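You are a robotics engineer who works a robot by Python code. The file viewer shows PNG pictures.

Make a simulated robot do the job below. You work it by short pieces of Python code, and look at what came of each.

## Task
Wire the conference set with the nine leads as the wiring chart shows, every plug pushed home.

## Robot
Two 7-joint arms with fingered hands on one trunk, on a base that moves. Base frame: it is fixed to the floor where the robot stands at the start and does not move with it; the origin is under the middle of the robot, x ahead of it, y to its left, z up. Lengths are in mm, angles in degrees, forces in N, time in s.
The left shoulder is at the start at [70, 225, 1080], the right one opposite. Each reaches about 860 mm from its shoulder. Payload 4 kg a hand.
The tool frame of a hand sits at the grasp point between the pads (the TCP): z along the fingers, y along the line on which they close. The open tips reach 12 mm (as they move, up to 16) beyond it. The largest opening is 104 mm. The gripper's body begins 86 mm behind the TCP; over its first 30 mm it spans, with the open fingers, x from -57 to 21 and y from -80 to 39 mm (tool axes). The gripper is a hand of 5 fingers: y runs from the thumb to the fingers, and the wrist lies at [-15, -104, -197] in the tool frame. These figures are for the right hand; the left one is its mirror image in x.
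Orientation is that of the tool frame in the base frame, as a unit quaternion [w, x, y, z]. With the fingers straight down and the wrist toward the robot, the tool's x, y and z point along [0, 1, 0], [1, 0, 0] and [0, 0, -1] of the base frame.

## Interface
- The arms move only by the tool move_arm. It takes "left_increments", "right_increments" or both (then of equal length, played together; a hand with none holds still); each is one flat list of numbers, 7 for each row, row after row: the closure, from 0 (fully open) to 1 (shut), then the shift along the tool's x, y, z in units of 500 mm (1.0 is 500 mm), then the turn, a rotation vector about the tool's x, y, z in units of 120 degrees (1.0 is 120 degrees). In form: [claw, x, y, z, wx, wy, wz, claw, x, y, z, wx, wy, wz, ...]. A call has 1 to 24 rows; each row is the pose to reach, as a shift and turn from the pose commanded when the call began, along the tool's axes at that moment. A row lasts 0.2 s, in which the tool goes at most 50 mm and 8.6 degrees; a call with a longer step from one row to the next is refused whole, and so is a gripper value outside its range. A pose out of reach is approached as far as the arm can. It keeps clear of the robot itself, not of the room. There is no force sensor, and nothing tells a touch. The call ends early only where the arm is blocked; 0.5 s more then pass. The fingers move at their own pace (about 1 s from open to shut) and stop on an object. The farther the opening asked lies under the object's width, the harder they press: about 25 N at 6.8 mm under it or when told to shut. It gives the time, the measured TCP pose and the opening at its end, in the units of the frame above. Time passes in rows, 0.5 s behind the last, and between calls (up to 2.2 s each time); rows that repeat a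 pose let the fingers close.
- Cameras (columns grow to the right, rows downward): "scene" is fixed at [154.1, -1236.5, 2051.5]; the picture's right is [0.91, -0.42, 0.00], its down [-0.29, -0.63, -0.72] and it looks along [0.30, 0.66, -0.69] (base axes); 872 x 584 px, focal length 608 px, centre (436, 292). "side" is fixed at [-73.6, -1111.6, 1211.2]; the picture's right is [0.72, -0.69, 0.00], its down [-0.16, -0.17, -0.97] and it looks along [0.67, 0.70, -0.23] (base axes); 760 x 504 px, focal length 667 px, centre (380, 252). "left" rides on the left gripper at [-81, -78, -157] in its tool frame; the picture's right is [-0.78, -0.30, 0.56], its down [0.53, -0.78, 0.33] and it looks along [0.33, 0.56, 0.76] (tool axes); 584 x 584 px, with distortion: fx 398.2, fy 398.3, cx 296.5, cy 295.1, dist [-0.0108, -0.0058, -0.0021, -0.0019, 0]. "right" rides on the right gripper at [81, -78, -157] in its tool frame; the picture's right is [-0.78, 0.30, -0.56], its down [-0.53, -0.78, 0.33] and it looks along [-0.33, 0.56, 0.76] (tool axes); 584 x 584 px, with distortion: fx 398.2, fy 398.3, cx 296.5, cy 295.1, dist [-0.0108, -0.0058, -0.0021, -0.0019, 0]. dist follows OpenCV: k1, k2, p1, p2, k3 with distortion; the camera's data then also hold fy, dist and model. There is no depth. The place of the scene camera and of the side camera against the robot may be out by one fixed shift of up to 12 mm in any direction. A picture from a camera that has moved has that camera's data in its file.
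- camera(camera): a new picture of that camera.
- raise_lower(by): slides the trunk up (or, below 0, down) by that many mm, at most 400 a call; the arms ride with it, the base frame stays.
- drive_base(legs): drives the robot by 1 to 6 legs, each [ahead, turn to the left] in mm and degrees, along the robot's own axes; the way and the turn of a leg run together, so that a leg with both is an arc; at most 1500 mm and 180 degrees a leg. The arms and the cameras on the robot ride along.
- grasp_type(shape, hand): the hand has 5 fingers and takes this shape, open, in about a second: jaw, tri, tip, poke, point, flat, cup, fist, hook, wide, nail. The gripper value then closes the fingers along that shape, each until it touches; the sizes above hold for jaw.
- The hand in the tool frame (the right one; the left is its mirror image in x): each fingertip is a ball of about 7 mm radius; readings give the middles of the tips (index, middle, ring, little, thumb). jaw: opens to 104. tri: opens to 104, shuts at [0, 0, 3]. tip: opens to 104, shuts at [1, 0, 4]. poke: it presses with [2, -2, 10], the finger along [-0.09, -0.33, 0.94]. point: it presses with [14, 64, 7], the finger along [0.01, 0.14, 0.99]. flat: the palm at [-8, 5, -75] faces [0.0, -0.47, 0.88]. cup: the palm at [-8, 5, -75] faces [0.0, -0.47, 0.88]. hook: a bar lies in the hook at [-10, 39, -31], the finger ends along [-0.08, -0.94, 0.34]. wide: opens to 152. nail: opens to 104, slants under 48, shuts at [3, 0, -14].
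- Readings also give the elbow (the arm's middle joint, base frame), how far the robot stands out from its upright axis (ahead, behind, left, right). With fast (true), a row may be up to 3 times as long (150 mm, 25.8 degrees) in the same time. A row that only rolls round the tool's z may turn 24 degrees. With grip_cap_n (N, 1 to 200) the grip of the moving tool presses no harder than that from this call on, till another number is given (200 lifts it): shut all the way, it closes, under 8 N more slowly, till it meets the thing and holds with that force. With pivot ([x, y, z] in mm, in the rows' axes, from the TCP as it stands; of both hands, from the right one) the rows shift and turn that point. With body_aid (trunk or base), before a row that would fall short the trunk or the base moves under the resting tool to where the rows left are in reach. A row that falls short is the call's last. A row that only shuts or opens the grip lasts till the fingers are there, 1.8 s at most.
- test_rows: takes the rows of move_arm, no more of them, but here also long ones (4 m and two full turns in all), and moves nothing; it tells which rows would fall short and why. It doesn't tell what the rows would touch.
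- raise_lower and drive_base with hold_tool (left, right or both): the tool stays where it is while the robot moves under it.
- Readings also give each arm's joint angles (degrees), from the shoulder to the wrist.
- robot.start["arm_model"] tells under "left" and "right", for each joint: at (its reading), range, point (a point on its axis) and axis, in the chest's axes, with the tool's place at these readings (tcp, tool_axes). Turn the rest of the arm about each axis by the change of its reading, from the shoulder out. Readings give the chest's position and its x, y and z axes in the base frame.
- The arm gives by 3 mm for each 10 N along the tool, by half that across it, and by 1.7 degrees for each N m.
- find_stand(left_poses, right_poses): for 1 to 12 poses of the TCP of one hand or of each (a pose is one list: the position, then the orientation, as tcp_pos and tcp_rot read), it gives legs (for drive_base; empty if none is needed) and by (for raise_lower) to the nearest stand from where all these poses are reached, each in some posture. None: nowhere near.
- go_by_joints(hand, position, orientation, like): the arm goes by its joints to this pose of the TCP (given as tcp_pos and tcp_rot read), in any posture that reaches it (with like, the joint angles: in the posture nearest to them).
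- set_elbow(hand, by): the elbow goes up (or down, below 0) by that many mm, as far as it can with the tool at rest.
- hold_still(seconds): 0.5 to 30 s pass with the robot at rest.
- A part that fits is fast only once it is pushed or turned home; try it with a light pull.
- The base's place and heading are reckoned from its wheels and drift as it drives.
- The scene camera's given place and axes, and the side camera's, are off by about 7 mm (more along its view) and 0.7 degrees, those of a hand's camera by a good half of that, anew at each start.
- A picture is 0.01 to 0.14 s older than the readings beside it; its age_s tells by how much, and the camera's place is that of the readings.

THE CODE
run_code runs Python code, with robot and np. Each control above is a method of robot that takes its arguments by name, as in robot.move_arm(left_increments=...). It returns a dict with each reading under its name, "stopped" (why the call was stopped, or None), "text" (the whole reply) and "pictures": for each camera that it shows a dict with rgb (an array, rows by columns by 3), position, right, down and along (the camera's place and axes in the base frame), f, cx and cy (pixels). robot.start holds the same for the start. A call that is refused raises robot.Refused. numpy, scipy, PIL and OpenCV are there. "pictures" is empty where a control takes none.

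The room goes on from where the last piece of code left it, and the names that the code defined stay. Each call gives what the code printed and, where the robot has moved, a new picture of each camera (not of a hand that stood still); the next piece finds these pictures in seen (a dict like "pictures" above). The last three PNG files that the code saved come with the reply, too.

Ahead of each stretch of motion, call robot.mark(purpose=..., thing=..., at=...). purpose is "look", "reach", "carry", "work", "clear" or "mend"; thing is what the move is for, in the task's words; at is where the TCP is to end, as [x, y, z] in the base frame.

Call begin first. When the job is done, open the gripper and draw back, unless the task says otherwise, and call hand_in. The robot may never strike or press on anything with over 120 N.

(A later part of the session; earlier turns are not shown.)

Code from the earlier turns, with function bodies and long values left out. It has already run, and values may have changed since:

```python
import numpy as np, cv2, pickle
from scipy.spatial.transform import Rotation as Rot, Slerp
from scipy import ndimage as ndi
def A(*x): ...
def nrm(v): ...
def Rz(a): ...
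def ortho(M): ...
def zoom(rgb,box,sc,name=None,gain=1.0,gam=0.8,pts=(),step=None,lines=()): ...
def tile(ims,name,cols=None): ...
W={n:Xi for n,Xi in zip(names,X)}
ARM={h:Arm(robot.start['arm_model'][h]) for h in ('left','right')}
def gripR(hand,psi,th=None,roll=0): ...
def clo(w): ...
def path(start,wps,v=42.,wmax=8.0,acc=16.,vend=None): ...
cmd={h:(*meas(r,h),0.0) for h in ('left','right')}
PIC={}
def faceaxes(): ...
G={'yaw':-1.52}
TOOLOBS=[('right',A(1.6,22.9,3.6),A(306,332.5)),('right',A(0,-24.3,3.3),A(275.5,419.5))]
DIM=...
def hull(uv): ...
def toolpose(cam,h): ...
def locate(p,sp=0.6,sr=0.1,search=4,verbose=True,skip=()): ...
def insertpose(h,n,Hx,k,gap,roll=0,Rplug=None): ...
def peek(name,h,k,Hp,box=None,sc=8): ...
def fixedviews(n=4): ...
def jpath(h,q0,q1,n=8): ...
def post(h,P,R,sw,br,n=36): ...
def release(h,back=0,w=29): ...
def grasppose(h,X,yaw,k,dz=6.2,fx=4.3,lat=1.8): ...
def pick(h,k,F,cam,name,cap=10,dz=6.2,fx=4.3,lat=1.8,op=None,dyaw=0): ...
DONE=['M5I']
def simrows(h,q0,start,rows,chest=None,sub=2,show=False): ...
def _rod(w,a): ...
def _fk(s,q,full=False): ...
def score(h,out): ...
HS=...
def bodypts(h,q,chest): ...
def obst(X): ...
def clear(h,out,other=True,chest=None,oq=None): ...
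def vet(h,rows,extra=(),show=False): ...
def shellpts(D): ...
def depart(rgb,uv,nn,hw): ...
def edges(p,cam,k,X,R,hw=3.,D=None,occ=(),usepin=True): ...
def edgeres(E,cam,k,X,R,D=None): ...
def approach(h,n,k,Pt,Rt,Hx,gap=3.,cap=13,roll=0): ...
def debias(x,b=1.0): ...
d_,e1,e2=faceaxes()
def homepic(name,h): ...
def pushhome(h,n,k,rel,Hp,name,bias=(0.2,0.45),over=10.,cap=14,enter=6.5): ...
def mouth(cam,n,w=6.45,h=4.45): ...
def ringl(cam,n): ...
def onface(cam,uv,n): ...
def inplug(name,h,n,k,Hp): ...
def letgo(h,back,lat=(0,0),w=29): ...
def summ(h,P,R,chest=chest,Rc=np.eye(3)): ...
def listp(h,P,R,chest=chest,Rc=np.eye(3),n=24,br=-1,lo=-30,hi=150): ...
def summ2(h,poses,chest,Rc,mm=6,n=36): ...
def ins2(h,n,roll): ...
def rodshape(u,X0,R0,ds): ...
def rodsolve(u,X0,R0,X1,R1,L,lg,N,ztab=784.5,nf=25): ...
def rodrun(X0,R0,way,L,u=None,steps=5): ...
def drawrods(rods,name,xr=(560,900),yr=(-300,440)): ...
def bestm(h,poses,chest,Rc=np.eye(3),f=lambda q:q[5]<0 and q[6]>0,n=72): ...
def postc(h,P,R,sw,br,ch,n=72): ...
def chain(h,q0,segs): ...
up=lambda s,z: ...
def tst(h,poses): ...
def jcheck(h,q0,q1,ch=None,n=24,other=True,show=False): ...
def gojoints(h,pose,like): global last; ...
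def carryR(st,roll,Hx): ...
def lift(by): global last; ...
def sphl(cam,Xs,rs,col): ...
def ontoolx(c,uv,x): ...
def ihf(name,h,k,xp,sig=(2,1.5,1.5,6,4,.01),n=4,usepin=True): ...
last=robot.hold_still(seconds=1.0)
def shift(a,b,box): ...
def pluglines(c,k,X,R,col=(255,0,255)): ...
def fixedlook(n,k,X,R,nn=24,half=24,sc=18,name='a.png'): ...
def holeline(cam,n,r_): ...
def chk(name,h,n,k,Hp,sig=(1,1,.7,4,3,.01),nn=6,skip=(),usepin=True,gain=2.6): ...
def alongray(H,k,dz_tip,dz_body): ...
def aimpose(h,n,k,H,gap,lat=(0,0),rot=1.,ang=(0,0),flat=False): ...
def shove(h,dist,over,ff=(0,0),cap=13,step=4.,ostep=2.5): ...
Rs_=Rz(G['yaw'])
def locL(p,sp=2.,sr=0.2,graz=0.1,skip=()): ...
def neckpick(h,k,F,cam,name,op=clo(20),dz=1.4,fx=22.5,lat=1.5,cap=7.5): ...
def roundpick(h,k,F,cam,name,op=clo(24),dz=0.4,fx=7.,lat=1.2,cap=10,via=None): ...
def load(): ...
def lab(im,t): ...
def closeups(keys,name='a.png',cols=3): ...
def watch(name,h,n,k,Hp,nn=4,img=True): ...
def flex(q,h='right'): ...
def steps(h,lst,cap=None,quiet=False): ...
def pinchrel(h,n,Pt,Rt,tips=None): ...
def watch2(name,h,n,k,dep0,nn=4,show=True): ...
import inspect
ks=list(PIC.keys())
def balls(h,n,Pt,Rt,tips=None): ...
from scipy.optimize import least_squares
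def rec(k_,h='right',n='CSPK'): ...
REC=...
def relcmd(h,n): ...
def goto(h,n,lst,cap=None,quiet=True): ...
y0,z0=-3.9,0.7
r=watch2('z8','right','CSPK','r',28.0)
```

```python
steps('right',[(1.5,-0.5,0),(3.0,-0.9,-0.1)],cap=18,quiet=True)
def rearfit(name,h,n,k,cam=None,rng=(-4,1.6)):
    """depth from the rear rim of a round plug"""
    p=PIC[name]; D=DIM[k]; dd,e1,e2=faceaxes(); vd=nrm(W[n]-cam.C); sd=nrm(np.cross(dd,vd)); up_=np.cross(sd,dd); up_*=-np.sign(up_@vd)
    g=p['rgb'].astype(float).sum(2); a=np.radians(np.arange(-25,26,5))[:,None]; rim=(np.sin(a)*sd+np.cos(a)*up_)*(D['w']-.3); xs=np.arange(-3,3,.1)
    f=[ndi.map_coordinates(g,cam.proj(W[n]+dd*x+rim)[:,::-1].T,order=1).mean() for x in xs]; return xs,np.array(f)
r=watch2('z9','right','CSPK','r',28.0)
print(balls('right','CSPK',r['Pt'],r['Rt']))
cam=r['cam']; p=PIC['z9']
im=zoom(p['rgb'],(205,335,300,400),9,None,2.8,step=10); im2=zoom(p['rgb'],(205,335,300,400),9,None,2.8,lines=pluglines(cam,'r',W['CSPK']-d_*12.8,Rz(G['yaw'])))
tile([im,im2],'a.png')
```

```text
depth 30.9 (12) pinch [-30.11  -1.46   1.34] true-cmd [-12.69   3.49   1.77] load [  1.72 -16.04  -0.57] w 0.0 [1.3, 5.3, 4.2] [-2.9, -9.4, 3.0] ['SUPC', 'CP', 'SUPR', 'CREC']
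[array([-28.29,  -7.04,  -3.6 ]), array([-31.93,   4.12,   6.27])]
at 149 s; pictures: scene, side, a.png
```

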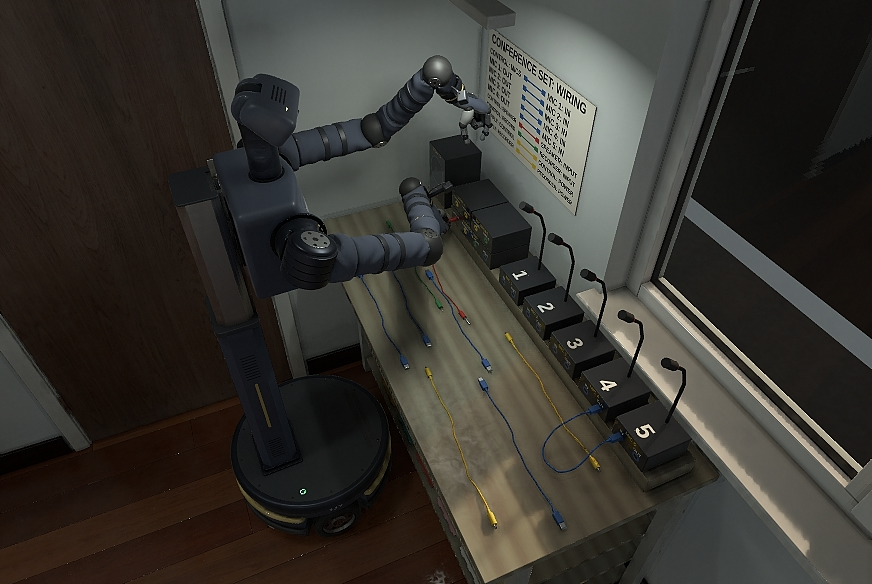

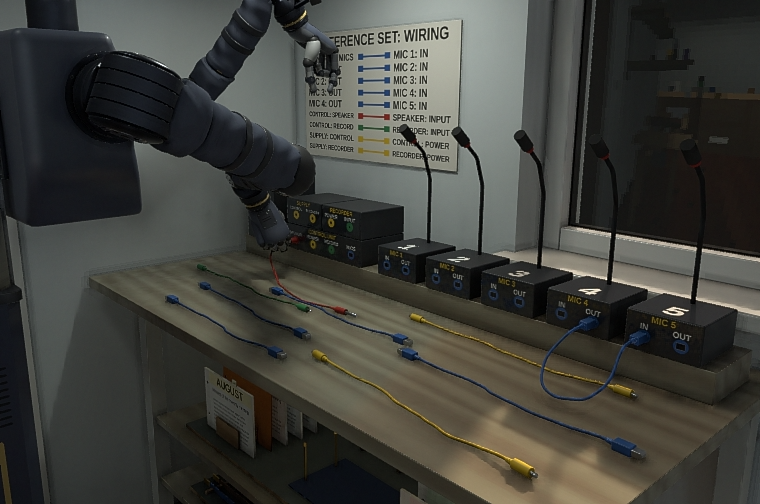

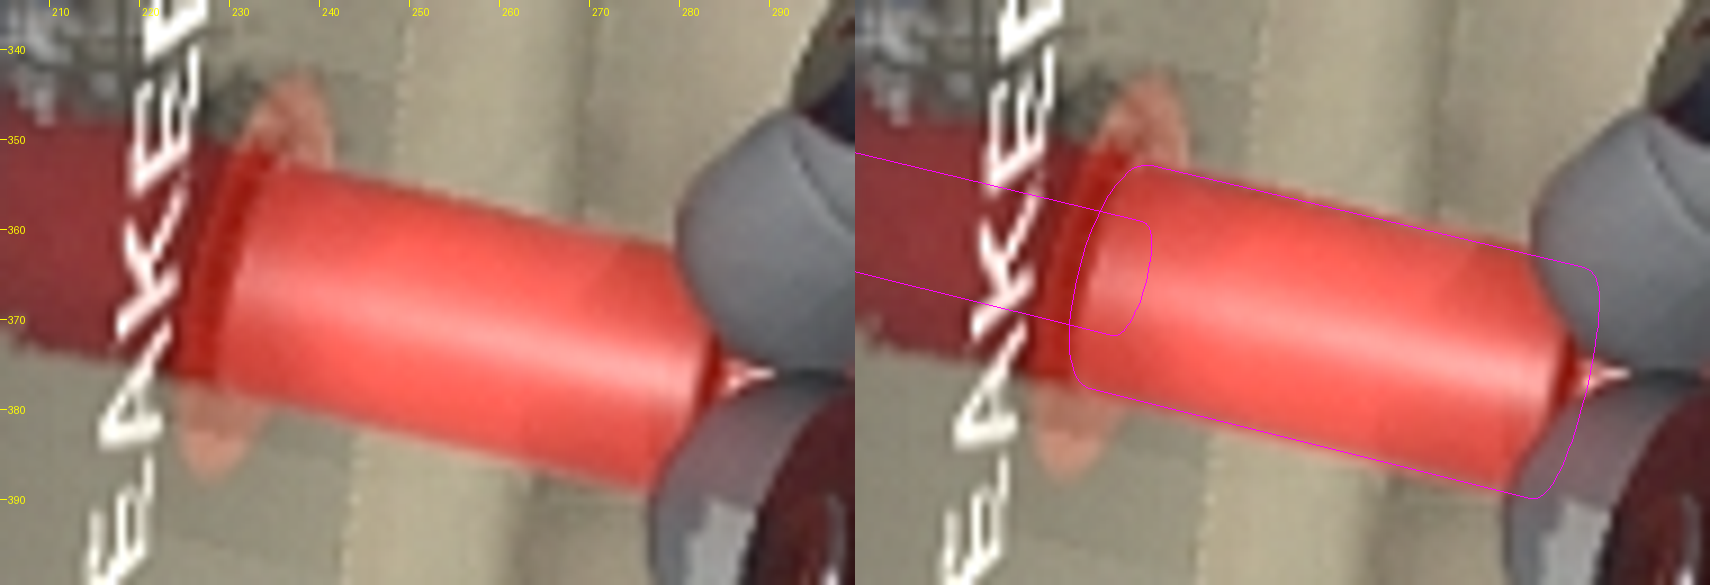

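```python
DONE.append('CSPK')
REC+= [rec(k_) for k_ in ['z4','z5','z6','z7','z8','z9']]
def jac(h,q):
    P0,R0=ARM[h].fk(q); J=np.zeros((6,7))
    for i in range(7):
        q1=np.array(q,float); q1[i]+=0.01; P1,R1=ARM[h].fk(q1); J[:3,i]=(P1-P0)/np.radians(.01); J[3:,i]=Rot.from_matrix(R1@R0.T).as_rotvec()/np.radians(.01)
    return J
print(np.round(jac('right',REC[-1]['q']),2))
print([k_ for k_ in PIC if k_ not in ks[-45:]])
for q in REC: print(q['k'],q['q'])
```

```text
[[ 336.57  366.09   98.32 -299.61 -168.78  -15.17   20.74]
 [   0.05 -611.51  109.88  288.51   29.94 -216.05  -30.58]
 [ 522.45 -151.56  281.9   126.57 -120.77  -49.32   10.1 ]
 [  -0.     -0.38    0.91    0.38    0.24   -0.87    0.48]
 [  -1.     -0.      0.15   -0.01    0.97    0.17    0.04]
 [   0.     -0.92   -0.38    0.92   -0.09   -0.47   -0.88]]
['h1', 's0scene', 's0side', 's0left', 's0right', 's1left', 's1right', 'g1', 'c1', 'c2', 'c3', 't1', 'i1', 'i2', 'i3', 'i4', 'i5', 'i6', 'i7', 'i8', 'i9', 'r1', 'm1', 'h2', 'c4', 'j1', 'j2', 'j3a', 'j4', 'j5', 'j6', 'j7', 'j8', 'j9', 'j10', 'j11', 'n0scene', 'n0side', 'n0left', 'n0right', 'hRa', 'gRa', 'eCSPK', 'nRa', 'nRa_s', 'nRa_d', 'z2', 'z2l', 'z3', 'z4', 'z5', 'z6', 'z7', 'z8', 'z9']
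iRa2 [  67.4   -9.2  -88.6   68.3 -137.4   80.5   23.5]
iRa3 [  67.2   -8.4  -90.3   70.  -140.3   79.1   24.7]
iRa4 [  67.4   -8.7  -90.1   68.6 -140.    78.4   23.8]
iRa5 [  68.3  -10.3  -89.3   61.9 -138.6   75.2   19.6]
iRa6 [  67.    -8.   -90.9   72.5 -140.6   80.3   26.5]
iRb1 [  66.2   -8.2  -89.6   72.4 -140.9   80.9   24. ]
iRb2 [  66.4   -8.1  -90.1   71.5 -142.4   79.8   24.2]
iRb3 [  66.7   -8.5  -89.9   69.  -141.9   78.4   22.7]
iRb4 [  66.8   -8.9  -89.8   68.1 -141.6   78.    22.2]
iRb5 [  66.8   -8.7  -89.8   68.5 -141.7   78.2   22.4]
iRb6 [  66.8   -8.9  -89.8   67.8 -141.5   77.7   22. ]
iRb7 [  66.9   -8.8  -89.7   67.8 -141.2   77.6   21.6]
iRb8 [  66.9   -8.7  -89.6   67.4 -141.1   77.2   21.3]
iRb9 [  67.1   -8.8  -89.5   66.7 -141.2   77.1   20.9]
iRb10 [  67.    -9.3  -89.7   66.4 -141.4   77.1   21.3]
iRb11 [  66.5   -8.3  -90.5   72.2 -142.4   80.3   25. ]
iRb12 [  66.6   -8.3  -90.3   70.9 -141.7   79.3   23.8]
iRb13 [  66.5   -8.2  -90.2   70.3 -141.4   78.6   23.2]
z1 [  66.6   -7.9  -90.2   70.7 -141.3   78.7   23.1]
z2 [  66.9   -8.   -90.    70.3 -141.3   78.7   22.9]
z3 [  67.    -8.3  -89.9   69.3 -140.9   78.3   22.3]
z4 [  67.1   -7.9  -89.8   69.7 -140.9   78.3   22.2]
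z5 [  67.4   -7.8  -89.7   69.1 -140.9   78.    21.8]
z6 [  66.9   -8.5  -90.3   70.3 -141.7   79.2   23.8]
z7 [  67.3   -8.7  -89.9   68.  -140.7   77.8   21.7]
z8 [  67.4   -8.8  -89.7   66.8 -140.4   76.9   20.7]
z9 [  67.5   -8.8  -89.6   66.5 -140.1   76.7   20.4]
at 149 s; pictures: none, as the robot has not moved
```

```python
def Cmat(h,q,Rt,Pt,par,base=np.array([259.8,0.8,45.])):
    """returns 9x3 map from force (N, base axes) to [delta mm, rot deg, load units]"""
    c=np.exp(par[:7])*1e-6  # rad per Nmm
    J=jac(h,q); CJ=J@np.diag(c)@J[:3].T
    ct=np.exp(par[7]); Ct=Rt@np.diag([ct/2,ct/2,ct])@Rt.T
    r=Pt-base; S=np.array([[0,-r[2],r[1]],[r[2],0,-r[0]],[-r[1],r[0],0]])
    Ub=np.diag([np.exp(par[8]),1,np.exp(par[9])])/2260.; L=Ub@S; Th=np.radians(L/100)
    return np.vstack([CJ[:3]+Ct-S@Th,np.degrees(CJ[3:]+Th),L])
USE=[q for q in REC if q['k'].startswith(('iRb','z'))]
JJ={q['k']:jac('right',q['q']) for q in USE}
_j=jac
def fitC(tie=0.3,ct0=0.03,verbose=True):
    Y=np.array([np.r_[Rs_@q['dl'],Rs_@q['rot'],q['ld']] for q in USE]); sg=np.array([.25,.3,.25,.08,.07,.07,.5,.5,.5])
    q0=USE[10]; 
    def res(x):
        M=Cmat('right',q0['q'],q0['Rt'],q0['Pt'],x[:10]); Z=(Y-x[10:19])/sg; Mw=M/sg[:,None]; F=np.linalg.lstsq(Mw,Z.T,rcond=None)[0].T
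        un=[i for i,q in enumerate(USE) if q['k'] in('iRb1','iRb2','iRb10','iRb11')]
        p=x[:7]
        return np.r_[(Z-F@Mw.T).ravel(),F[un].ravel()/1.0,(p[0]-p[1])/tie,(p[2]-p[3])/tie,(p[4]-p[5])/tie,(p[5]-p[6])/tie,(p[1]-p[2])/1.,(p[3]-p[4])/2.,(x[7]-np.log(ct0))/2,x[8]/.5,x[9]/1.],F,M
    x0=np.r_[np.log([.5,.5,.7,.7,1,1,1]),np.log(ct0),0,0,Y[:2].mean(0)]
    s=least_squares(lambda x:res(x)[0],x0); _,F,M=res(s.x)
    if verbose: print('cost',2*s.cost,len(Y)*6,'stiff Nm/rad',1e3/np.exp(s.x[:7]),'ct',np.exp(s.x[7]),'roll,yaw',np.exp(s.x[8:10])); print('pure axial per N',Rs_.T@M[:3]@(-d_),Rs_.T@M[3:6]@(-d_),M[6:]@(-d_))
    return s.x,F
for tie in (.1,.4):
    xC,Fh=fitC(tie)
for q,f in zip(USE,Fh): print(q['k'],Rs_.T@f)
```

```text
cost 174.72732079712637 132 stiff Nm/rad [2824.54 2786.99 2275.98 2240.57  637.65  674.16  679.02] ct 0.09703440848183847 roll,yaw [0.65 0.77]
pure axial per N [-0.31  0.1  -0.02] [0.01 0.02 0.02] [-0.01 -0.36  0.06]
cost 172.46652875136962 132 stiff Nm/rad [3598.37 2855.36 2493.34 2187.89  629.09  885.99  937.85] ct 0.0969304027386292 roll,yaw [0.62 0.73]
pure axial per N [-0.3  0.1 -0. ] [0.01 0.02 0.02] [-0.01 -0.36  0.06]
iRb1 [ 0.38 -0.    0.13]
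iRb2 [-0.32 -0.3   0.41]
iRb3 [-0.4  -1.66 -0.24]
iRb4 [-12.07  -4.15   2.05]
iRb5 [-5.29 -3.46  3.19]
iRb6 [-17.89  -6.64   6.11]
iRb7 [-23.29  -6.79   7.11]
iRb8 [-31.4   -9.92  10.5 ]
iRb9 [-31.41 -22.86  26.09]
iRb10 [ 0.6   1.98 -1.35]
iRb11 [-0.66 -1.68  0.82]
iRb12 [-25.83  -8.12   7.77]
iRb13 [-44.01 -12.26  12.5 ]
z1 [-41.07  -7.87   7.39]
z2 [-23.25  -8.71   6.38]
z3 [-44.78 -19.39  13.97]
z4 [-34.16  -8.72   8.49]
z5 [-25.02 -13.06  10.56]
z6 [-3.28 -3.76  1.18]
z7 [-33.22 -14.05   9.05]
z8 [-35.15 -11.36   7.6 ]
z9 [-43.58 -11.36   7.93]
at 149 s; pictures: none, as the robot has not moved
```

```python
def give(h,q,Rt,Pt,par=None,base=None):
    b=np.array([*last['robot x, y, heading'][:2],45.]) if base is None else base
    M=Cmat(h,q,Rt,Pt,(xC if par is None else par)[:10],b); g=Rs_.T@M[:3]@(-d_); return g,M
RB=[]
for k_ in ['i3','i4','i5','i6','i7','i8','i9','j2','j3a','j4','j5','j6','j7','j8','j9','j10','j11']:
    try:
        n='M5I' if k_[0]=='i' else 'M4O'
        p=PIC[k_]; r=p['r']; sv=list(DONE); 
        cam=locate(p,1.5,0.15,search=4,skip=['M5I','M4O'],verbose=False); Pt,Rt=toolpose(cam,'right')
        ld=np.degrees(Rot.from_matrix(ortho(np.array(r['chest axes']).T)).as_rotvec())*100; b=np.array([*r['robot x, y, heading'][:2],45.])
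        g,M=give('right',np.array(r['right_joint angles']),Rt,Pt,base=b)
        q=dict(k=k_,dl=Rs_.T@(Pt-p['cmd'][0]),ld=ld,Pt=Pt,Rt=Rt,rot=Rs_.T@np.degrees(Rot.from_matrix(Rt@p['cmd'][1].T).as_rotvec()),q=np.array(r['right_joint angles']),b=b); RB.append(q)
        print(k_,'pos',Rs_.T@(Pt-W[n]),'dl',q['dl'],'rot',q['rot'],'ld',ld,'give/N',g*10,(M[6:]@-d_)*10,Rs_.T@M[3:6]@-d_*10,b[:2])
    except Exception as e: print(k_,'ERR',e)
```

```text
i3 pos [-26.25  -2.34   8.36] dl [-3.1  -0.01  1.56] rot [ 0.21 -0.11 -0.18] ld [ 0.57 -2.29 -4.01] give/N [-3.08 -1.21 -0.52] [-0.06 -3.62 -2.24] [-0.02  0.12 -0.19] [259.8   0.7]
i4 pos [-21.71  -1.65   7.08] dl [-9.06  0.18  1.08] rot [ 0.3   0.15 -0.16] ld [-0.57 -6.3  -4.58] give/N [-3.1  -1.17 -0.52] [-0.06 -3.61 -2.24] [-0.02  0.11 -0.18] [259.8   0.7]
i5 pos [-20.31  -1.61   6.94] dl [-4.16  0.22  0.94] rot [ 0.23 -0.04 -0.09] ld [ 0.   -6.3  -1.15] give/N [-2.99 -1.11 -0.56] [-0.06 -3.61 -2.24] [-0.01  0.12 -0.18] [259.8   0.7]
i6 pos [-15.58  -1.49   7.48] dl [-5.43  0.34  1.48] rot [ 0.19  0.03 -0.04] ld [ 0.   -6.88 -2.29] give/N [-2.98 -1.15 -0.55] [-0.06 -3.62 -2.24] [-0.01  0.12 -0.18] [259.8   0.7]
i7 pos [-14.04  -1.19   6.76] dl [-6.89  0.65  0.76] rot [ 0.17  0.18 -0.11] ld [ -2.29 -11.46  -3.44] give/N [-2.99 -1.16 -0.54] [-0.06 -3.61 -2.24] [-0.02  0.12 -0.18] [259.8   0.7]
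i8 pos [-17.99   0.37   6.39] dl [-0.34  2.2   0.39] rot [ 0.22 -0.17  0.12] ld [3.44 3.44 1.15] give/N [-2.96 -1.12 -0.56] [-0.06 -3.61 -2.23] [-0.01  0.12 -0.18] [259.9   0.7]
i9 pos [-19.4   -0.79   6.43] dl [2.25 1.04 0.43] rot [ 0.21 -0.23  0.22] ld [3.44 8.59 2.29] give/N [-2.95 -1.11 -0.56] [-0.06 -3.61 -2.23] [-0.01  0.12 -0.18] [259.9   0.7]
j2 pos [-32.68  -1.97   7.31] dl [-0.92  0.41  0.04] rot [0.2  0.23 0.11] ld [ 1.15  1.15 -1.15] give/N [-2.14 -0.77 -0.02] [-0.06 -3.62 -1.97] [-0.03  0.14 -0.13] [259.8   0.7]
j3a pos [-27.88  -4.59   8.25] dl [-5.88 -1.81  1.65] rot [-0.03  0.33 -0.07] ld [-1.15 -8.59 -6.88] give/N [-2.17 -0.82  0.  ] [-0.06 -3.62 -1.98] [-0.03  0.14 -0.13] [259.7   0.7]
j4 pos [-27.88  -4.6    8.25] dl [-5.88 -1.81  1.65] rot [-0.03  0.33 -0.07] ld [-1.15 -8.59 -6.88] give/N [-2.17 -0.82  0.  ] [-0.06 -3.62 -1.98] [-0.03  0.14 -0.13] [259.7   0.7]
j5 pos [-30.63  -2.25   6.15] dl [-0.13  0.53 -0.45] rot [0.06 0.15 0.12] ld [1.72 0.57 2.86] give/N [-2.15 -0.78 -0.02] [-0.06 -3.61 -1.97] [-0.03  0.14 -0.13] [259.9   0.7]
j6 pos [-33.52  -3.83   8.05] dl [-1.47 -0.78 -0.12] rot [-0.14  0.1   0.16] ld [ 1.72 -0.57 -2.29] give/N [-2.11 -0.72 -0.08] [-0.06 -3.62 -1.97] [-0.03  0.13 -0.12] [259.8   0.7]
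j7 pos [-26.59  -2.7    6.59] dl [-2.05 -0.55 -0.28] rot [ 0.2   0.11 -0.04] ld [ 0.57 -1.15 -2.86] give/N [-2.12 -0.76 -0.06] [-0.06 -3.61 -1.97] [-0.03  0.13 -0.12] [259.8   0.7]
j8 pos [-14.56  -3.44   8.61] dl [-8.52 -1.58  2.24] rot [ 0.08  0.54 -0.23] ld [ -2.29 -14.9   -5.73] give/N [-2.16 -0.84 -0.01] [-0.06 -3.62 -1.97] [-0.03  0.13 -0.13] [259.7   0.8]
j9 pos [-14.12  -1.39   6.67] dl [-5.07 -2.33  3.3 ] rot [-0.19  0.25 -0.23] ld [ -0.57 -10.31   0.57] give/N [-2.14 -0.83 -0.02] [-0.06 -3.61 -1.97] [-0.03  0.13 -0.13] [259.9   0.7]
j10 pos [-11.63  -1.45   6.51] dl [-7.59 -3.1   3.54] rot [-0.19  0.3  -0.24] ld [ -1.72 -15.47  -4.58] give/N [-2.15 -0.85 -0.01] [-0.06 -3.61 -1.97] [-0.03  0.13 -0.13] [259.7   0.7]
j11 pos [-15.03  -0.57   5.82] dl [-0.98 -0.01  0.05] rot [0.16 0.06 0.05] ld [ 1.15  0.57 -1.72] give/N [-2.13 -0.81 -0.03] [-0.06 -3.61 -1.96] [-0.03  0.13 -0.12] [259.8   0.7]
at 149 s; pictures: none, as the robot has not moved
```

```python
for k_ in ['i1','i2','j1']:
    p=PIC[k_]; r=p['r']; cam=locate(p,1.5,0.15,search=4,skip=['M5I','M4O'],verbose=False); Pt,Rt=toolpose(cam,'right')
    RB.append(dict(k=k_,dl=Rs_.T@(Pt-p['cmd'][0]),ld=np.degrees(Rot.from_matrix(ortho(np.array(r['chest axes']).T)).as_rotvec())*100,Pt=Pt,Rt=Rt,rot=Rs_.T@np.degrees(Rot.from_matrix(Rt@p['cmd'][1].T).as_rotvec()),q=np.array(r['right_joint angles'])))
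    print(k_,RB[-1]['dl'],RB[-1]['rot'],RB[-1]['ld'],RB[-1]['q'])
SITES=[dict(h='right',recs=USE,un=['iRb1','iRb2','iRb10','iRb11']),dict(h='right',recs=[q for q in RB if q['k'][0]=='i' and q['k']!='i1' and not q['k'].startswith('iR')],un=['i2']),dict(h='right',recs=[q for q in RB if q['k'][0]=='j' and q['k'] not in('j4','j1')],un=['j2','j11'])]
for S in SITES: q0=S['recs'][len(S['recs'])//2]; S['q0']=q0; S['J']=jac(S['h'],q0['q']); print(q0['q'])
def Cmat2(J,Rt,Pt,par,base=np.array([259.8,0.8,45.])):
    c=np.exp(par[:7])*1e-6; CJ=J@np.diag(c)@J[:3].T; Ct=Rt@np.diag([par[10],par[10],par[7]])@Rt.T
    r=Pt-base; S=np.array([[0,-r[2],r[1]],[r[2],0,-r[0]],[-r[1],r[0],0]])
    Ub=np.diag([np.exp(par[8]),1,np.exp(par[9])])/2260.; L=Ub@S; Th=np.radians(L/100)
    return np.vstack([CJ[:3]+Ct-S@Th,np.degrees(CJ[3:]+Th),L])
def fitC2(tie=.3,srl=.3,free_ct=True):
    sg=np.array([.25,.3,.25,.09,.08,.08,.55,.55,.7])
    for S in SITES: S['Y']=np.array([np.r_[Rs_@q['dl'],Rs_@q['rot'],q['ld']] for q in S['recs']]); S['ui']=[i for i,q in enumerate(S['recs']) if q['k'] in S['un']]
    def res(x):
        out=[]; 
        for j,S in enumerate(SITES):
            M=Cmat2(S['J'],S['q0']['Rt'],S['q0']['Pt'],x[:11]); Z=(S['Y']-x[11+9*j:20+9*j])/sg; Mw=M/sg[:,None]; F=np.linalg.lstsq(Mw,Z.T,rcond=None)[0].T; S['F']=F; S['M']=M
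            out+=[(Z-F@Mw.T).ravel(),F[S['ui']].ravel()/1.2]
        p=x[:7]
        return np.r_[np.concatenate(out),(p[0]-p[1])/tie,(p[2]-p[3])/tie,(p[4]-p[5])/tie,(p[5]-p[6])/tie,(p[1]-p[2])/1.,(p[3]-p[4])/2.,x[7]/(.3 if free_ct else .001),x[10]/(.3 if free_ct else .001),x[8]/srl,x[9]/1.]
    x0=np.r_[np.log([.4,.4,.5,.5,1,1,1]),0.03,0,0,0.03,np.concatenate([S['Y'][S['ui']].mean(0) for S in SITES])]
    s=least_squares(res,x0); res(s.x)
    print('cost',2*s.cost,sum(len(S['Y'])*6 for S in SITES),'stiff',1e3/np.exp(s.x[:7]),'ct z,xy',s.x[7],s.x[10],'roll,yaw',np.exp(s.x[8:10]))
    for S in SITES: print('   give/10N',Rs_.T@S['M'][:3]@(-d_)*10)
    return s.x
fitC2(.3,.3,False); fitC2(1.,.3,False); fitC2(1.,.3,True); xC2=fitC2(.3,.3,True)
for S in SITES[1:]:
    for q,f in zip(S['recs'],S['F']): print(q['k'],Rs_.T@f)
```

```text
i1 [-0.86  0.34  0.53] [ 0.48  0.05 -0.14] [ 1.15  1.15 -1.15] [-60.2 114.1  14.1  72.7  51.4 -34.9 145.6]
i2 [-1.    0.47 -0.3 ] [0.4  0.24 0.03] [ 1.15  1.72 -1.15] [-65.1 116.3  17.2  70.4  47.2 -34.2 151.8]
j1 [-0.49 -0.33 -0.56] [0.21 0.14 0.27] [ 1.15  1.15 -1.15] [ 15.8  69.7 -14.6  91.2  26.3 -71.  119.1]
[  66.6   -8.3  -90.3   70.9 -141.7   79.3   23.8]
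[-59.3 126.7   1.9  67.7  60.5 -27.5 152.4]
[ 19.6  66.2 -15.1  87.   26.1 -67.9 118.7]
cost 630.2310865857995 234 stiff [240.41 537.45 148.47 273.18 203.82 359.39 255.8 ] ct z,xy 0.0012530678959898115 0.00033535142055017987 roll,yaw [0.35 0.52]
   give/10N [-13.78   6.41  -7.18]
   give/10N [-16.06  -8.77 -12.42]
   give/10N [-5.82 -2.65 -7.98]
cost 603.3805948067253 234 stiff [132.27 662.03 115.77 274.85 203.75 372.75 137.79] ct z,xy 0.001063334158287086 0.00025535891753257495 roll,yaw [0.35 0.51]
   give/10N [-17.34   5.29 -13.74]
   give/10N [-20.1  -10.35 -17.7 ]
   give/10N [ -8.15  -2.24 -13.25]
cost 420.2488538020491 234 stiff [6957.51 3008.19 2754.58 1752.68  565.67  713.82  425.63] ct z,xy 0.08702097180344523 0.05855308161302019 roll,yaw [0.6  0.59]
   give/10N [-3.    1.17  0.14]
   give/10N [-2.9  -1.07 -0.47]
   give/10N [-2.12 -0.81 -0.06]
cost 423.21529746154323 234 stiff [3333.93 2808.87 2135.78 1799.44  590.03  721.08  682.19] ct z,xy 0.0902738037670479 0.04651663791795209 roll,yaw [0.59 0.61]
   give/10N [-3.13  1.13 -0.08]
   give/10N [-3.09 -1.22 -0.68]
   give/10N [-2.17 -0.81 -0.21]
i3 [-7.38 -0.35  7.42]
i4 [-25.8    6.76   7.47]
i5 [-13.77   4.64   7.76]
i6 [-17.22   5.43   9.16]
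i7 [-26.3   11.45  10.09]
i8 [3.73 1.22 0.54]
i9 [15.25 -5.77 -1.49]
i2 [ 0. -0.  0.]
j2 [ 0.16  0.52 -0.24]
j3a [-23.46   0.98   5.87]
j5 [ 2.46  0.96 -0.8 ]
j6 [-2.14 -2.34  0.09]
j7 [-5.25 -0.5  -0.13]
j8 [-37.86   6.15   8.63]
j9 [-20.45  -0.1   10.29]
j10 [-33.57   1.35  12.14]
j11 [-0.16 -0.52  0.24]
at 149 s; pictures: none, as the robot has not moved
```

```python
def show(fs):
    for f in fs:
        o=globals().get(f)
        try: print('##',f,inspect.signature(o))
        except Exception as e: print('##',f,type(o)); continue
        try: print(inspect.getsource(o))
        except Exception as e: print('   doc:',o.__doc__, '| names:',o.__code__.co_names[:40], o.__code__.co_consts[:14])
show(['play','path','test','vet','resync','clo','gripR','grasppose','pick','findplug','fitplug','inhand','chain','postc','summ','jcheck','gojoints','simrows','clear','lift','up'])
print(TOOLOBS)
```

```text
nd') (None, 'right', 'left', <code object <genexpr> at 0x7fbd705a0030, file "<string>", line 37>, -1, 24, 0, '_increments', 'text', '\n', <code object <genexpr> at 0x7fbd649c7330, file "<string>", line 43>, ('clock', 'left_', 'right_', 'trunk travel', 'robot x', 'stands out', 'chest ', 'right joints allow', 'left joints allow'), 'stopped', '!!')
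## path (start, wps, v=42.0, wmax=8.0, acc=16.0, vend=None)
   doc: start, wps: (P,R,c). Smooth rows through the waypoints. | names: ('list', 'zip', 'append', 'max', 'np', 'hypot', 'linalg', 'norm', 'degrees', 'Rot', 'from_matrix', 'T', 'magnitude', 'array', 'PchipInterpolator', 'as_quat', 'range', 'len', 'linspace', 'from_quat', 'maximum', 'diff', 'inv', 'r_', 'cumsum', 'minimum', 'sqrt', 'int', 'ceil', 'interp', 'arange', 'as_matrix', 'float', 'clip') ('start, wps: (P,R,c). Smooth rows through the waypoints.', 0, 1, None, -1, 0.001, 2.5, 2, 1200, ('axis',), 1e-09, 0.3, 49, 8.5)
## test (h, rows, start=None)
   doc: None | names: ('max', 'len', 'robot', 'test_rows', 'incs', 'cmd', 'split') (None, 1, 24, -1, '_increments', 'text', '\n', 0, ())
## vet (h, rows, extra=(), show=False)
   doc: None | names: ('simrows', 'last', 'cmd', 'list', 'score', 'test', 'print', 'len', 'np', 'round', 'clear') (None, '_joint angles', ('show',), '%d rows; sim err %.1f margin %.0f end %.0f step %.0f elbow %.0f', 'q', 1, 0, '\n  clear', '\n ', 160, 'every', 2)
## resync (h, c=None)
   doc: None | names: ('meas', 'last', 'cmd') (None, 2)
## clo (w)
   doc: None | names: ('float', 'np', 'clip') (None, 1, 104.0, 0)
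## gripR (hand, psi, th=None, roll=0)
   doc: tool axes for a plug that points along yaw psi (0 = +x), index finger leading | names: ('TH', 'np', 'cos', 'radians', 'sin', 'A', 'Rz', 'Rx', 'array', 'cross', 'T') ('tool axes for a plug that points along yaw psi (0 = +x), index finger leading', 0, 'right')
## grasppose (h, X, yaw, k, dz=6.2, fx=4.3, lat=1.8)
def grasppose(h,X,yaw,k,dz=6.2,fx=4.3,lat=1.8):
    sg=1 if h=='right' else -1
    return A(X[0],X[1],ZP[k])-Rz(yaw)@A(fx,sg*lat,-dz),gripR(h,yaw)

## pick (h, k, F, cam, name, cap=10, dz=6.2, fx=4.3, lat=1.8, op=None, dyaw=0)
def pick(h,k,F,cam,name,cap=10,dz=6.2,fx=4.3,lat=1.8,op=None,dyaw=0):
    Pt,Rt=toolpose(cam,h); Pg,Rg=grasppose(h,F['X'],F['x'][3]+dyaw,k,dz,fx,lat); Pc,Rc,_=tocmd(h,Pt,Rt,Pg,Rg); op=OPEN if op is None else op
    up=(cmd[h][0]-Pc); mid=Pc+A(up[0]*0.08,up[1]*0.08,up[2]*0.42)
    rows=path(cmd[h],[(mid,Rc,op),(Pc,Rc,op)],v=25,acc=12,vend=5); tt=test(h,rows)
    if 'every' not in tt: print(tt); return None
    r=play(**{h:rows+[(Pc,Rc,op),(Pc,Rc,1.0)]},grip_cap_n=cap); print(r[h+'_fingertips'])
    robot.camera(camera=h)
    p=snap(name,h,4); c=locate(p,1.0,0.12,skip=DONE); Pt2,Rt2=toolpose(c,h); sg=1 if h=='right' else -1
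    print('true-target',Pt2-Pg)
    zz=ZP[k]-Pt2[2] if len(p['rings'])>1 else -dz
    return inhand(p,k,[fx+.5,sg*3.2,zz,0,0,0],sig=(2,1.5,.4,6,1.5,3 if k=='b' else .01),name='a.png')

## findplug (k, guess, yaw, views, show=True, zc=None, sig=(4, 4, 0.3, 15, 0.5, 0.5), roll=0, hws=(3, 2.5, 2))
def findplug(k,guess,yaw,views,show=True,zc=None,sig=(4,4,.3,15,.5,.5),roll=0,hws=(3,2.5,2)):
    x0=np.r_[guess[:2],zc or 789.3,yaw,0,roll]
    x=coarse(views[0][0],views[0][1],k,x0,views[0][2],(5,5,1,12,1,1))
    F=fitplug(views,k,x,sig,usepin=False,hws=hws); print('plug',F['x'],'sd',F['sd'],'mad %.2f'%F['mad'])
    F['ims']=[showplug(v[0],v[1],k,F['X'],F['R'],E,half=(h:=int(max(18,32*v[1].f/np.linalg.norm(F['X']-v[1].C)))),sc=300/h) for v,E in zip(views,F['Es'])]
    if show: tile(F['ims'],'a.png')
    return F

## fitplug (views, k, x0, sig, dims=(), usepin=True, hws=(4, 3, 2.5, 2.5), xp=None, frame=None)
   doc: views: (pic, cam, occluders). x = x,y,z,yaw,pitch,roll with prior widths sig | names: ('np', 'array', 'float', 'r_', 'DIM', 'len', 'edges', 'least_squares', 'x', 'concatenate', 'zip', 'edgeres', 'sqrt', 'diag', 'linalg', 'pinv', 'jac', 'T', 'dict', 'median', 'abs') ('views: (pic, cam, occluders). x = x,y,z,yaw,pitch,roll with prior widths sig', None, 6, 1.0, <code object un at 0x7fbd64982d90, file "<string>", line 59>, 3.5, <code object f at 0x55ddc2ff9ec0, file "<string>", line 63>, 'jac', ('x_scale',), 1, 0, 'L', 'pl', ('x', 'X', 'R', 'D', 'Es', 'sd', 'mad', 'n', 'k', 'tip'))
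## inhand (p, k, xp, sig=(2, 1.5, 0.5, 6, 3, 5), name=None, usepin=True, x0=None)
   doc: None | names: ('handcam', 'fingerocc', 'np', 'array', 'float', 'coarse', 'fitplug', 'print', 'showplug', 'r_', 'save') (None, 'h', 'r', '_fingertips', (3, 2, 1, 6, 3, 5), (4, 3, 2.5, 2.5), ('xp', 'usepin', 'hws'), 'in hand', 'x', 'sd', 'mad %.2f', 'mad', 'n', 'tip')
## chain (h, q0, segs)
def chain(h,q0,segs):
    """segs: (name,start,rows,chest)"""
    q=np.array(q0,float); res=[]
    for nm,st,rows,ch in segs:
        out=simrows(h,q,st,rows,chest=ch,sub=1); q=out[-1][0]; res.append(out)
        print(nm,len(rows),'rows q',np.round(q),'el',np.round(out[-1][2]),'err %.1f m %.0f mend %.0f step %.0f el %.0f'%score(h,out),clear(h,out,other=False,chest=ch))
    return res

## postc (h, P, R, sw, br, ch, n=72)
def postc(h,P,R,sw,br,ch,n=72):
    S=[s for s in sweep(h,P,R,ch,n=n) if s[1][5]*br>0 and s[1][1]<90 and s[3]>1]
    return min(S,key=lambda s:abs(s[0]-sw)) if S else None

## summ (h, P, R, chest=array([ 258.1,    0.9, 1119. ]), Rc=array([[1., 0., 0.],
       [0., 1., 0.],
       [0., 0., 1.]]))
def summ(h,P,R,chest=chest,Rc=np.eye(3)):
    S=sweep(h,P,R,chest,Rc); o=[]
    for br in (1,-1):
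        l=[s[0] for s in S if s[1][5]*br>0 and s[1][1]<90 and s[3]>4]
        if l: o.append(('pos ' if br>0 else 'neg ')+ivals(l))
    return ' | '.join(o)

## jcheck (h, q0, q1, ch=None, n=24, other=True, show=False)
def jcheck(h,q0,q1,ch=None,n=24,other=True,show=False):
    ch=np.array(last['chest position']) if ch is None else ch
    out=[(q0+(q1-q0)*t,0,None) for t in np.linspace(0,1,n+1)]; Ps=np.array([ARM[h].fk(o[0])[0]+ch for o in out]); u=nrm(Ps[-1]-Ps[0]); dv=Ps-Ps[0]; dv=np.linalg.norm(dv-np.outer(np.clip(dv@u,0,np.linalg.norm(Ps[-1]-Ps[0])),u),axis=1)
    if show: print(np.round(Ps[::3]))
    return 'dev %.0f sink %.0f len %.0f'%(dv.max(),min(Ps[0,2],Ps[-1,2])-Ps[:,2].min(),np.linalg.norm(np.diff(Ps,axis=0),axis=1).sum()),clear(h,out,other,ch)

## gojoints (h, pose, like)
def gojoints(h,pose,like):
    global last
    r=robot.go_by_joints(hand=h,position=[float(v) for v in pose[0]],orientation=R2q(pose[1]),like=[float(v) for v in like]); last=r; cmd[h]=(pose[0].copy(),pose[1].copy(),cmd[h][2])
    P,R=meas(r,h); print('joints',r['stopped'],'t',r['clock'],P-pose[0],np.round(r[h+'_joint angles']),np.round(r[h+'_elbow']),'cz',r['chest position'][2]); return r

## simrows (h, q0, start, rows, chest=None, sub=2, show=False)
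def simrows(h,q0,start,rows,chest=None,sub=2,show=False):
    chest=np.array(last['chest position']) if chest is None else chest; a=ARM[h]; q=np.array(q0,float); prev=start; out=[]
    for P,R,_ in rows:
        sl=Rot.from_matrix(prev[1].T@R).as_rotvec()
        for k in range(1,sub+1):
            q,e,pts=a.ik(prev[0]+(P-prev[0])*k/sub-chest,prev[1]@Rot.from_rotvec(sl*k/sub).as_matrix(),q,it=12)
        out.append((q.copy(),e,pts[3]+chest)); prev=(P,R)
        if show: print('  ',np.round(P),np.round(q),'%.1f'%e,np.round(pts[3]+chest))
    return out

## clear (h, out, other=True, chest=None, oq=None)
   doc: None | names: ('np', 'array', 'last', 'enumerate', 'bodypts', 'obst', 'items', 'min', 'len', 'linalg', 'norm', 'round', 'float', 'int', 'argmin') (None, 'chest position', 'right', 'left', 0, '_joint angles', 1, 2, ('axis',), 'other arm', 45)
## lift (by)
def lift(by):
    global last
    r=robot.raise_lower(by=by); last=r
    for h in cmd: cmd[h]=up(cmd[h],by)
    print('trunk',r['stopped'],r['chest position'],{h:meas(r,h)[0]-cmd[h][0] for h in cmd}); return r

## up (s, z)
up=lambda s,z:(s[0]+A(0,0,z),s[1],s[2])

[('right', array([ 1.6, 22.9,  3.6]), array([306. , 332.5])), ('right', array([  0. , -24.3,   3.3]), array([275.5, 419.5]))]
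at 149 s; pictures: none, as the robot has not moved
```

```python
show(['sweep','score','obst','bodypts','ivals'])
HX=np.array([6.3,2.8,-3.2,0,0,0]); HXL=np.array([6.3,-2.8,-3.2,0,0,0])
def CH(z): return A(258.3,0.8,z)
for z in (1120,1193,1280):
    print('--- chest',z)
    for nm,h,X,yw in [('Y1a','right',(809,-292),90),('Y2a','right',(558,-310),90),('B5a','right',(669,-407),90),('B2a','right',(719,33),90),('Ga','right',(700,323),90),('B3a','right',(626,175),90),('B4a','right',(526,131),90),('Rb','left',(745,-180),-90)]:
        P,R=grasppose(h,X,yw,'r',0.4,7,1.2); print(nm,h,summ(h,P,R,CH(z)))
    for n in ['SPK','SUPC','CP','SUPR','CREC','RECP','RECI','CMIC']:
        for h in ('right','left'):
            if n=='SPK' and h=='right': continue
            print(n,h,' ## '.join('%d: %s'%(ro,summ(h,*insertpose(h,n,HX if h=='right' else HXL,'y',-10,ro*(1 if h=='right' else -1)),CH(z))) for ro in (0,25,48)))
```

```text
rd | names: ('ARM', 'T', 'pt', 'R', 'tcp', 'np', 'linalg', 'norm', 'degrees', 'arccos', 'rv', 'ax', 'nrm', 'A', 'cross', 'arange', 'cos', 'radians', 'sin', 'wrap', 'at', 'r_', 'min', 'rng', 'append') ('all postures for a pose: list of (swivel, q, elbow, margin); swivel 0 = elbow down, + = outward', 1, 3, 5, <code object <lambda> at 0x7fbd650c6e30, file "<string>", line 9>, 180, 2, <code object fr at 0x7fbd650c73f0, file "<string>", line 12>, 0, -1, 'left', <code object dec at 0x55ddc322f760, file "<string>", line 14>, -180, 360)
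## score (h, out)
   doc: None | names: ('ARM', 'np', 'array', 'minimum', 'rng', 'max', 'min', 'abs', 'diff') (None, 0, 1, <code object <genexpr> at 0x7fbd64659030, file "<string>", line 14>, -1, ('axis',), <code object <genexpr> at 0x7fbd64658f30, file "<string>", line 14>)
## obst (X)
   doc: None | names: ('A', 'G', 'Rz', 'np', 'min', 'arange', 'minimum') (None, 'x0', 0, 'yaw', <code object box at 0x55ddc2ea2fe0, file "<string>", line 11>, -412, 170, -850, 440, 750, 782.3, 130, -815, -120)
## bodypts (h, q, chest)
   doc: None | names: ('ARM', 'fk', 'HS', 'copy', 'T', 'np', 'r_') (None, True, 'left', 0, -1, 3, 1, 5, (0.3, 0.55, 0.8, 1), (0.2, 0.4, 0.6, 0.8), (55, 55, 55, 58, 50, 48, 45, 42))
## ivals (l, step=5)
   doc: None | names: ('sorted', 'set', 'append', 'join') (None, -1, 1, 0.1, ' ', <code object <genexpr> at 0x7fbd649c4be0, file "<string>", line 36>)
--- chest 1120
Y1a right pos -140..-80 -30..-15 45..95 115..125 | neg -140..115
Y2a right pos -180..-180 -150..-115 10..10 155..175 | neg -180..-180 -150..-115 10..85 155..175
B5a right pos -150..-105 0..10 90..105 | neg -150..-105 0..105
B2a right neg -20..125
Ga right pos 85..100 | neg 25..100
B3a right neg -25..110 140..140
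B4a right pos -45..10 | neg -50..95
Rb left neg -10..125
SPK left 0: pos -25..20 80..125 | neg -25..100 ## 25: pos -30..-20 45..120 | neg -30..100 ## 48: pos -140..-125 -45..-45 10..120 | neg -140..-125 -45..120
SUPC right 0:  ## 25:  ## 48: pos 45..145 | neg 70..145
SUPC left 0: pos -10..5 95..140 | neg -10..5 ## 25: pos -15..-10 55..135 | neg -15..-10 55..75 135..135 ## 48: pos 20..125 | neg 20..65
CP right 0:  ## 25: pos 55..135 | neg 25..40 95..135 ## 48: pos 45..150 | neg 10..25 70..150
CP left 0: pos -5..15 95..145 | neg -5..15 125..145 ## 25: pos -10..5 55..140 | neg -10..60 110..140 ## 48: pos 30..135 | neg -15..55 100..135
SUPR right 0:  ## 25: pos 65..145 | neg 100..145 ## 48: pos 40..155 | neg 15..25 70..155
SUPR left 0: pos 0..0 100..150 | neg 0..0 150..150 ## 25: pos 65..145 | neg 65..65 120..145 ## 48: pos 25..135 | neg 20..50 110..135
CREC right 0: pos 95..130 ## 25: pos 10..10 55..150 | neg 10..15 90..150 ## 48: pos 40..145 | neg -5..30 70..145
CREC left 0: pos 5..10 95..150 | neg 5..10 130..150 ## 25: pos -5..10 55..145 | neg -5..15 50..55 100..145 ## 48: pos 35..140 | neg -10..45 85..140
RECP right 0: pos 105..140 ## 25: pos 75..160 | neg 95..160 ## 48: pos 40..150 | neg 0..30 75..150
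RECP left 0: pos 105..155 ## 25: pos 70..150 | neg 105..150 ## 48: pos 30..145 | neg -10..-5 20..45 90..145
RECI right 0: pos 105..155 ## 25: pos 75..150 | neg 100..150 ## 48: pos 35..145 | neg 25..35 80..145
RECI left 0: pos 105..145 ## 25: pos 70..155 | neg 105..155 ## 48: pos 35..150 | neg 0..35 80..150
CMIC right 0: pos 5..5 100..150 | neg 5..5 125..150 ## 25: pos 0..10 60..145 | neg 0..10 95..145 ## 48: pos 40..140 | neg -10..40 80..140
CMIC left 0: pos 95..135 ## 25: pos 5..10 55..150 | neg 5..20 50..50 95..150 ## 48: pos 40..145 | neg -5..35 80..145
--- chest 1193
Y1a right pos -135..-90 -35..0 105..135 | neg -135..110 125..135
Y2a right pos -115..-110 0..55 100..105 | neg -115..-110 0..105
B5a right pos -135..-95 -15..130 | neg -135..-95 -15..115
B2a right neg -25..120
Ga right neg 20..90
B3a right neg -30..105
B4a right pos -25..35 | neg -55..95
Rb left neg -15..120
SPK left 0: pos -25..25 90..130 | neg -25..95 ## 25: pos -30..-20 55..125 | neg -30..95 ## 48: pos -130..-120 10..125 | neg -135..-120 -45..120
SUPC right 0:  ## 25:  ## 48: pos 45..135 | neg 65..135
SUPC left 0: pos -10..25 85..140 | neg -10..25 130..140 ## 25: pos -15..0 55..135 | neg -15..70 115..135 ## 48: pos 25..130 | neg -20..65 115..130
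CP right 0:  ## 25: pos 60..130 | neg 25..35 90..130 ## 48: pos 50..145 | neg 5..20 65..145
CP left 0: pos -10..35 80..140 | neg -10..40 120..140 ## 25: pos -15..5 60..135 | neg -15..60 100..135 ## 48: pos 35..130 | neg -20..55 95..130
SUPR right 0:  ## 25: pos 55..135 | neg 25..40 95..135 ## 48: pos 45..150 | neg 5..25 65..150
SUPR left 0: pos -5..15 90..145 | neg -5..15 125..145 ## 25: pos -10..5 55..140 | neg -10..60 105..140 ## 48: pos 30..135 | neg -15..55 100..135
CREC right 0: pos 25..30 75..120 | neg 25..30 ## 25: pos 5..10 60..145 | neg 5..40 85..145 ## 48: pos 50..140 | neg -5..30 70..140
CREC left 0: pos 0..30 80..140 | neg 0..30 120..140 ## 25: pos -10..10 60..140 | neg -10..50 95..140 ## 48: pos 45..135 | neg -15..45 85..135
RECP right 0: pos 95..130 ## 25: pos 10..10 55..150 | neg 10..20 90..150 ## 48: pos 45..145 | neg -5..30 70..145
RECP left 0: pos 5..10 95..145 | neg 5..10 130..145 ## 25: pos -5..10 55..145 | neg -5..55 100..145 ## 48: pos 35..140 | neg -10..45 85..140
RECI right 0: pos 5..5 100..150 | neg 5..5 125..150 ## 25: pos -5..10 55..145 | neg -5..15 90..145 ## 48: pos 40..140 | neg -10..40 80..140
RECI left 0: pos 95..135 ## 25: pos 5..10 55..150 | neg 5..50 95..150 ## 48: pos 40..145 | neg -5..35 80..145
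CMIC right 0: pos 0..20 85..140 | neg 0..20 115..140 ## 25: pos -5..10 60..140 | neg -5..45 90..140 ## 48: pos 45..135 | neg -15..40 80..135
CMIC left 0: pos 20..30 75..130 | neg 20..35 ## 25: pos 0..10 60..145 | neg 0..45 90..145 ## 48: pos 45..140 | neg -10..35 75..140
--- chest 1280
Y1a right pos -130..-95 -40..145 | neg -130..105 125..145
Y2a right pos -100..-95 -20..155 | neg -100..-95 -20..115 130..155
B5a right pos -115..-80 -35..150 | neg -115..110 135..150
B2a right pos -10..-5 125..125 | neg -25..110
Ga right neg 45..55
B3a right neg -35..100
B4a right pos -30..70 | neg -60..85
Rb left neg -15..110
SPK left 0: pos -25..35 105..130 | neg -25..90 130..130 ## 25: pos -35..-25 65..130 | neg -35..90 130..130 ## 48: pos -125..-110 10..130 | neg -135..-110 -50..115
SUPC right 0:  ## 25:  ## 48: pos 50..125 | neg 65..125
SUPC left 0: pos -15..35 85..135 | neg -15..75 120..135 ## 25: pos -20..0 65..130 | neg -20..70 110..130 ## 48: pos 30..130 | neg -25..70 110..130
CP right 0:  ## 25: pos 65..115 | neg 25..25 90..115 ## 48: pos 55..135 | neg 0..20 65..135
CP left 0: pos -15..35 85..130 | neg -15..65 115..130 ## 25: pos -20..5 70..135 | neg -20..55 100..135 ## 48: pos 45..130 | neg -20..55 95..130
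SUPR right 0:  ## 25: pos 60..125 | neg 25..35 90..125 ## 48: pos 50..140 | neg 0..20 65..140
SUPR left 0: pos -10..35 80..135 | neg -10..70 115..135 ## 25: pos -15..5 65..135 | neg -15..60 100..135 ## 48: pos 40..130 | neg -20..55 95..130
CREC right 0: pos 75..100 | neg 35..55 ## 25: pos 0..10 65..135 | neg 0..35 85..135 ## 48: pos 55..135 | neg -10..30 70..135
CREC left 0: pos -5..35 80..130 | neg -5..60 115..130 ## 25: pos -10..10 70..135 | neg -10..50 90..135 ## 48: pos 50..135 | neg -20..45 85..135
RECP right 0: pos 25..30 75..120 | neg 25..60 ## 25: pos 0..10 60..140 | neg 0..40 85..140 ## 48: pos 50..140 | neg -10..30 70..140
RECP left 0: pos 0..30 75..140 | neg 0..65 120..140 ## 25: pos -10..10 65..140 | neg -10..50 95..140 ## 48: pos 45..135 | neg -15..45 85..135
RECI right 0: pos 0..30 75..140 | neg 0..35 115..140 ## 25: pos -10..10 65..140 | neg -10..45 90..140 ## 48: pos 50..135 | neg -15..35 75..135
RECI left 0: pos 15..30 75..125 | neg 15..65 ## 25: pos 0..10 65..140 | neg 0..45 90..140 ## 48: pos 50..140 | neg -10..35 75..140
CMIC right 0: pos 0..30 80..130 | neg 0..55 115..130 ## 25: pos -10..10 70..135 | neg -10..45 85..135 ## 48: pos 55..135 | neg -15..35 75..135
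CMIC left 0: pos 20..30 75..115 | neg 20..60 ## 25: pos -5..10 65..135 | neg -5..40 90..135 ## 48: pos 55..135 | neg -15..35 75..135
at 149 s; pictures: none, as the robot has not moved
```

```python
print(HS.shape if hasattr(HS,'shape') else HS)
P0,R0,_=cmd['right']; q0=np.array(last['right_joint angles'])
Pu=P0-d_*14+Rs_@A(0,3.5,0.3)
Pg,Rg=grasppose('right',(809,-292),90,'y',0.4,7,1.2)
for z in (1193,1240):
  for sw in (110,120,130):
    s=postc('right',Pg,Rg,sw,1,CH(z)); print(z,sw,np.round(s[1]),np.round(s[2]),round(s[3]),clear('right',[(s[1],0,None)],False,CH(z)))
s=postc('right',Pg,Rg,50,-1,CH(1193)); print(np.round(s[1]),np.round(s[2]),s[3],clear('right',[(s[1],0,None)],False,CH(1193)))
print(ARM['right'].rng)
mid=(Pu-R0[:,2]*70+A(-10,0,15),R0,clo(29))
rows=path((Pu,R0,clo(29)),[mid,(A(770,-100,960),gripR('right',35,roll=25),clo(24)),(Pg+A(-25,-30,130),Rg,clo(24)),(Pg+A(0,0,50),Rg,clo(24)),(Pg,Rg,clo(24))])
out=simrows('right',q0,(Pu,R0,1),rows,sub=1,show=True); print(score('right',out))
```

```text
(22, 4)
1193 110 [ 62.  65. -99.  84. -32.  13. 155.] [ 467. -514. 1116.] 17 {'table': (-4, 0, 1), 'mics': (14, 0, 4), 'plinth': (14, 0, 3)}
1193 120 [  76.   63. -119.   84.    6.   12.  123.] [ 488. -509. 1143.] 28 {'table': (-4, 0, 1), 'mics': (14, 0, 4), 'plinth': (14, 0, 3)}
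1193 130 [  86.   59. -136.   84.   41.   14.   95.] [ 510. -499. 1167.] 11 {'table': (-4, 0, 1), 'mics': (14, 0, 4), 'plinth': (14, 0, 3)}
1240 110 [ 54.  60. -94.  76. -19.  14. 138.] [ 475. -500. 1131.] 34 {'table': (-4, 0, 1), 'mics': (14, 0, 4), 'plinth': (14, 0, 3)}
1240 120 [  65.   59. -112.   76.   14.   14.  112.] [ 496. -496. 1155.] 35 {'table': (-4, 0, 1), 'mics': (14, 0, 4), 'plinth': (14, 0, 3)}
1240 130 [  75.   56. -128.   76.   42.   17.   91.] [ 517. -487. 1176.] 19 {'table': (-4, 0, 1), 'mics': (14, 0, 4), 'plinth': (14, 0, 3)}
[ 11.  40.  -9.  84.  77. -52.   3.] [ 395. -435.  948.] 59.987716250888525 {'table': (-4, 0, 1), 'mics': (14, 0, 4), 'plinth': (14, 0, 3)}
[[ -66.  170.]
 [ -23.  147.]
 [-147.  147.]
 [   2.  144.]
 [-164.  164.]
 [-115.  115.]
 [-172.  172.]]
   [840. 170. 862.] [  68.   -8.  -90.   70. -141.   78.   23.] 0.0 [ 625. -159. 1070.]
   [822. 162. 877.] [  68.   -5.  -89.   77. -141.   82.   25.] 0.0 [ 629. -173. 1073.]
   [797. 144. 901.] [  69.   -1.  -89.   87. -140.   88.   29.] 0.0 [ 634. -195. 1078.]
   [785. 110. 920.] [  71.    5.  -88.   97. -138.   91.   28.] 0.0 [ 638. -231. 1087.]
   [779.  71. 933.] [  73.   12.  -88.  105. -136.   92.   23.] 0.0 [ 639. -273. 1100.]
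   [776.  32. 944.] [  76.   19.  -88.  111. -134.   91.   16.] 0.0 [ 634. -314. 1115.]
   [773.  -3. 951.] [  78.   26.  -89.  116. -133.   89.    7.] 0.0 [ 624. -353. 1130.]
   [771. -38. 956.] [  80.   33.  -91.  120. -132.   86.   -2.] 0.0 [ 608. -389. 1144.]
   [770. -73. 959.] [  82.   41.  -92.  124. -132.   82.  -13.] 0.0 [ 586. -424. 1156.]
   [ 770. -111.  960.] [  83.   49.  -94.  126. -133.   76.  -24.] 0.0 [ 556. -459. 1164.]
   [ 770. -146.  959.] [  84.   57.  -96.  127. -135.   68.  -35.] 0.0 [ 521. -490. 1170.]
   [ 771. -178.  957.] [  84.   64.  -97.  127. -135.   58.  -47.] 0.0 [ 485. -513. 1174.]
   [ 772. -209.  954.] [  84.   71.  -99.  125. -132.   48.  -61.] 0.0 [ 453. -529. 1177.]
   [ 774. -238.  950.] [  85.   75. -101.  121. -127.   39.  -77.] 0.0 [ 427. -539. 1181.]
   [ 775. -266.  946.] [  86.   79. -103.  116. -115.   30.  -98.] 0.0 [ 408. -544. 1183.]
   [ 778. -293.  940.] [  87.   81. -106.  110.  -94.   24. -127.] 0.0 [ 398. -546. 1184.]
   [ 781. -320.  930.] [  84.   81. -104.  103.  -67.   24. -162.] 0.0 [ 398. -547. 1181.]
   [ 794. -320.  897.] [  65.   77.  -86.   97.  -63.   24. -172.] 0.0 [ 413. -540. 1154.]
   [ 807. -303.  861.] [  58.   71.  -83.   93.  -66.   22. -172.] 0.0 [ 433. -530. 1129.]
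   [ 810. -299.  823.] [  37.   65.  -60.   88.  -75.   26. -172.] 0.0 [ 427. -517. 1077.]
   [ 810. -299.  798.] [  19.   54.  -31.   85.  -90.   37. -172.] 1.2 [ 406. -486. 1008.]
   [ 810. -299.  789.] [  20.   56.  -35.   84.  -88.   34. -172.] 4.1 [ 404. -481. 1001.]
(np.float64(4.111941272902621), np.float64(0.0), np.float64(0.0), np.float64(35.2251960767442), np.float64(1000.7719363754942))
at 149 s; pictures: none, as the robot has not moved
```

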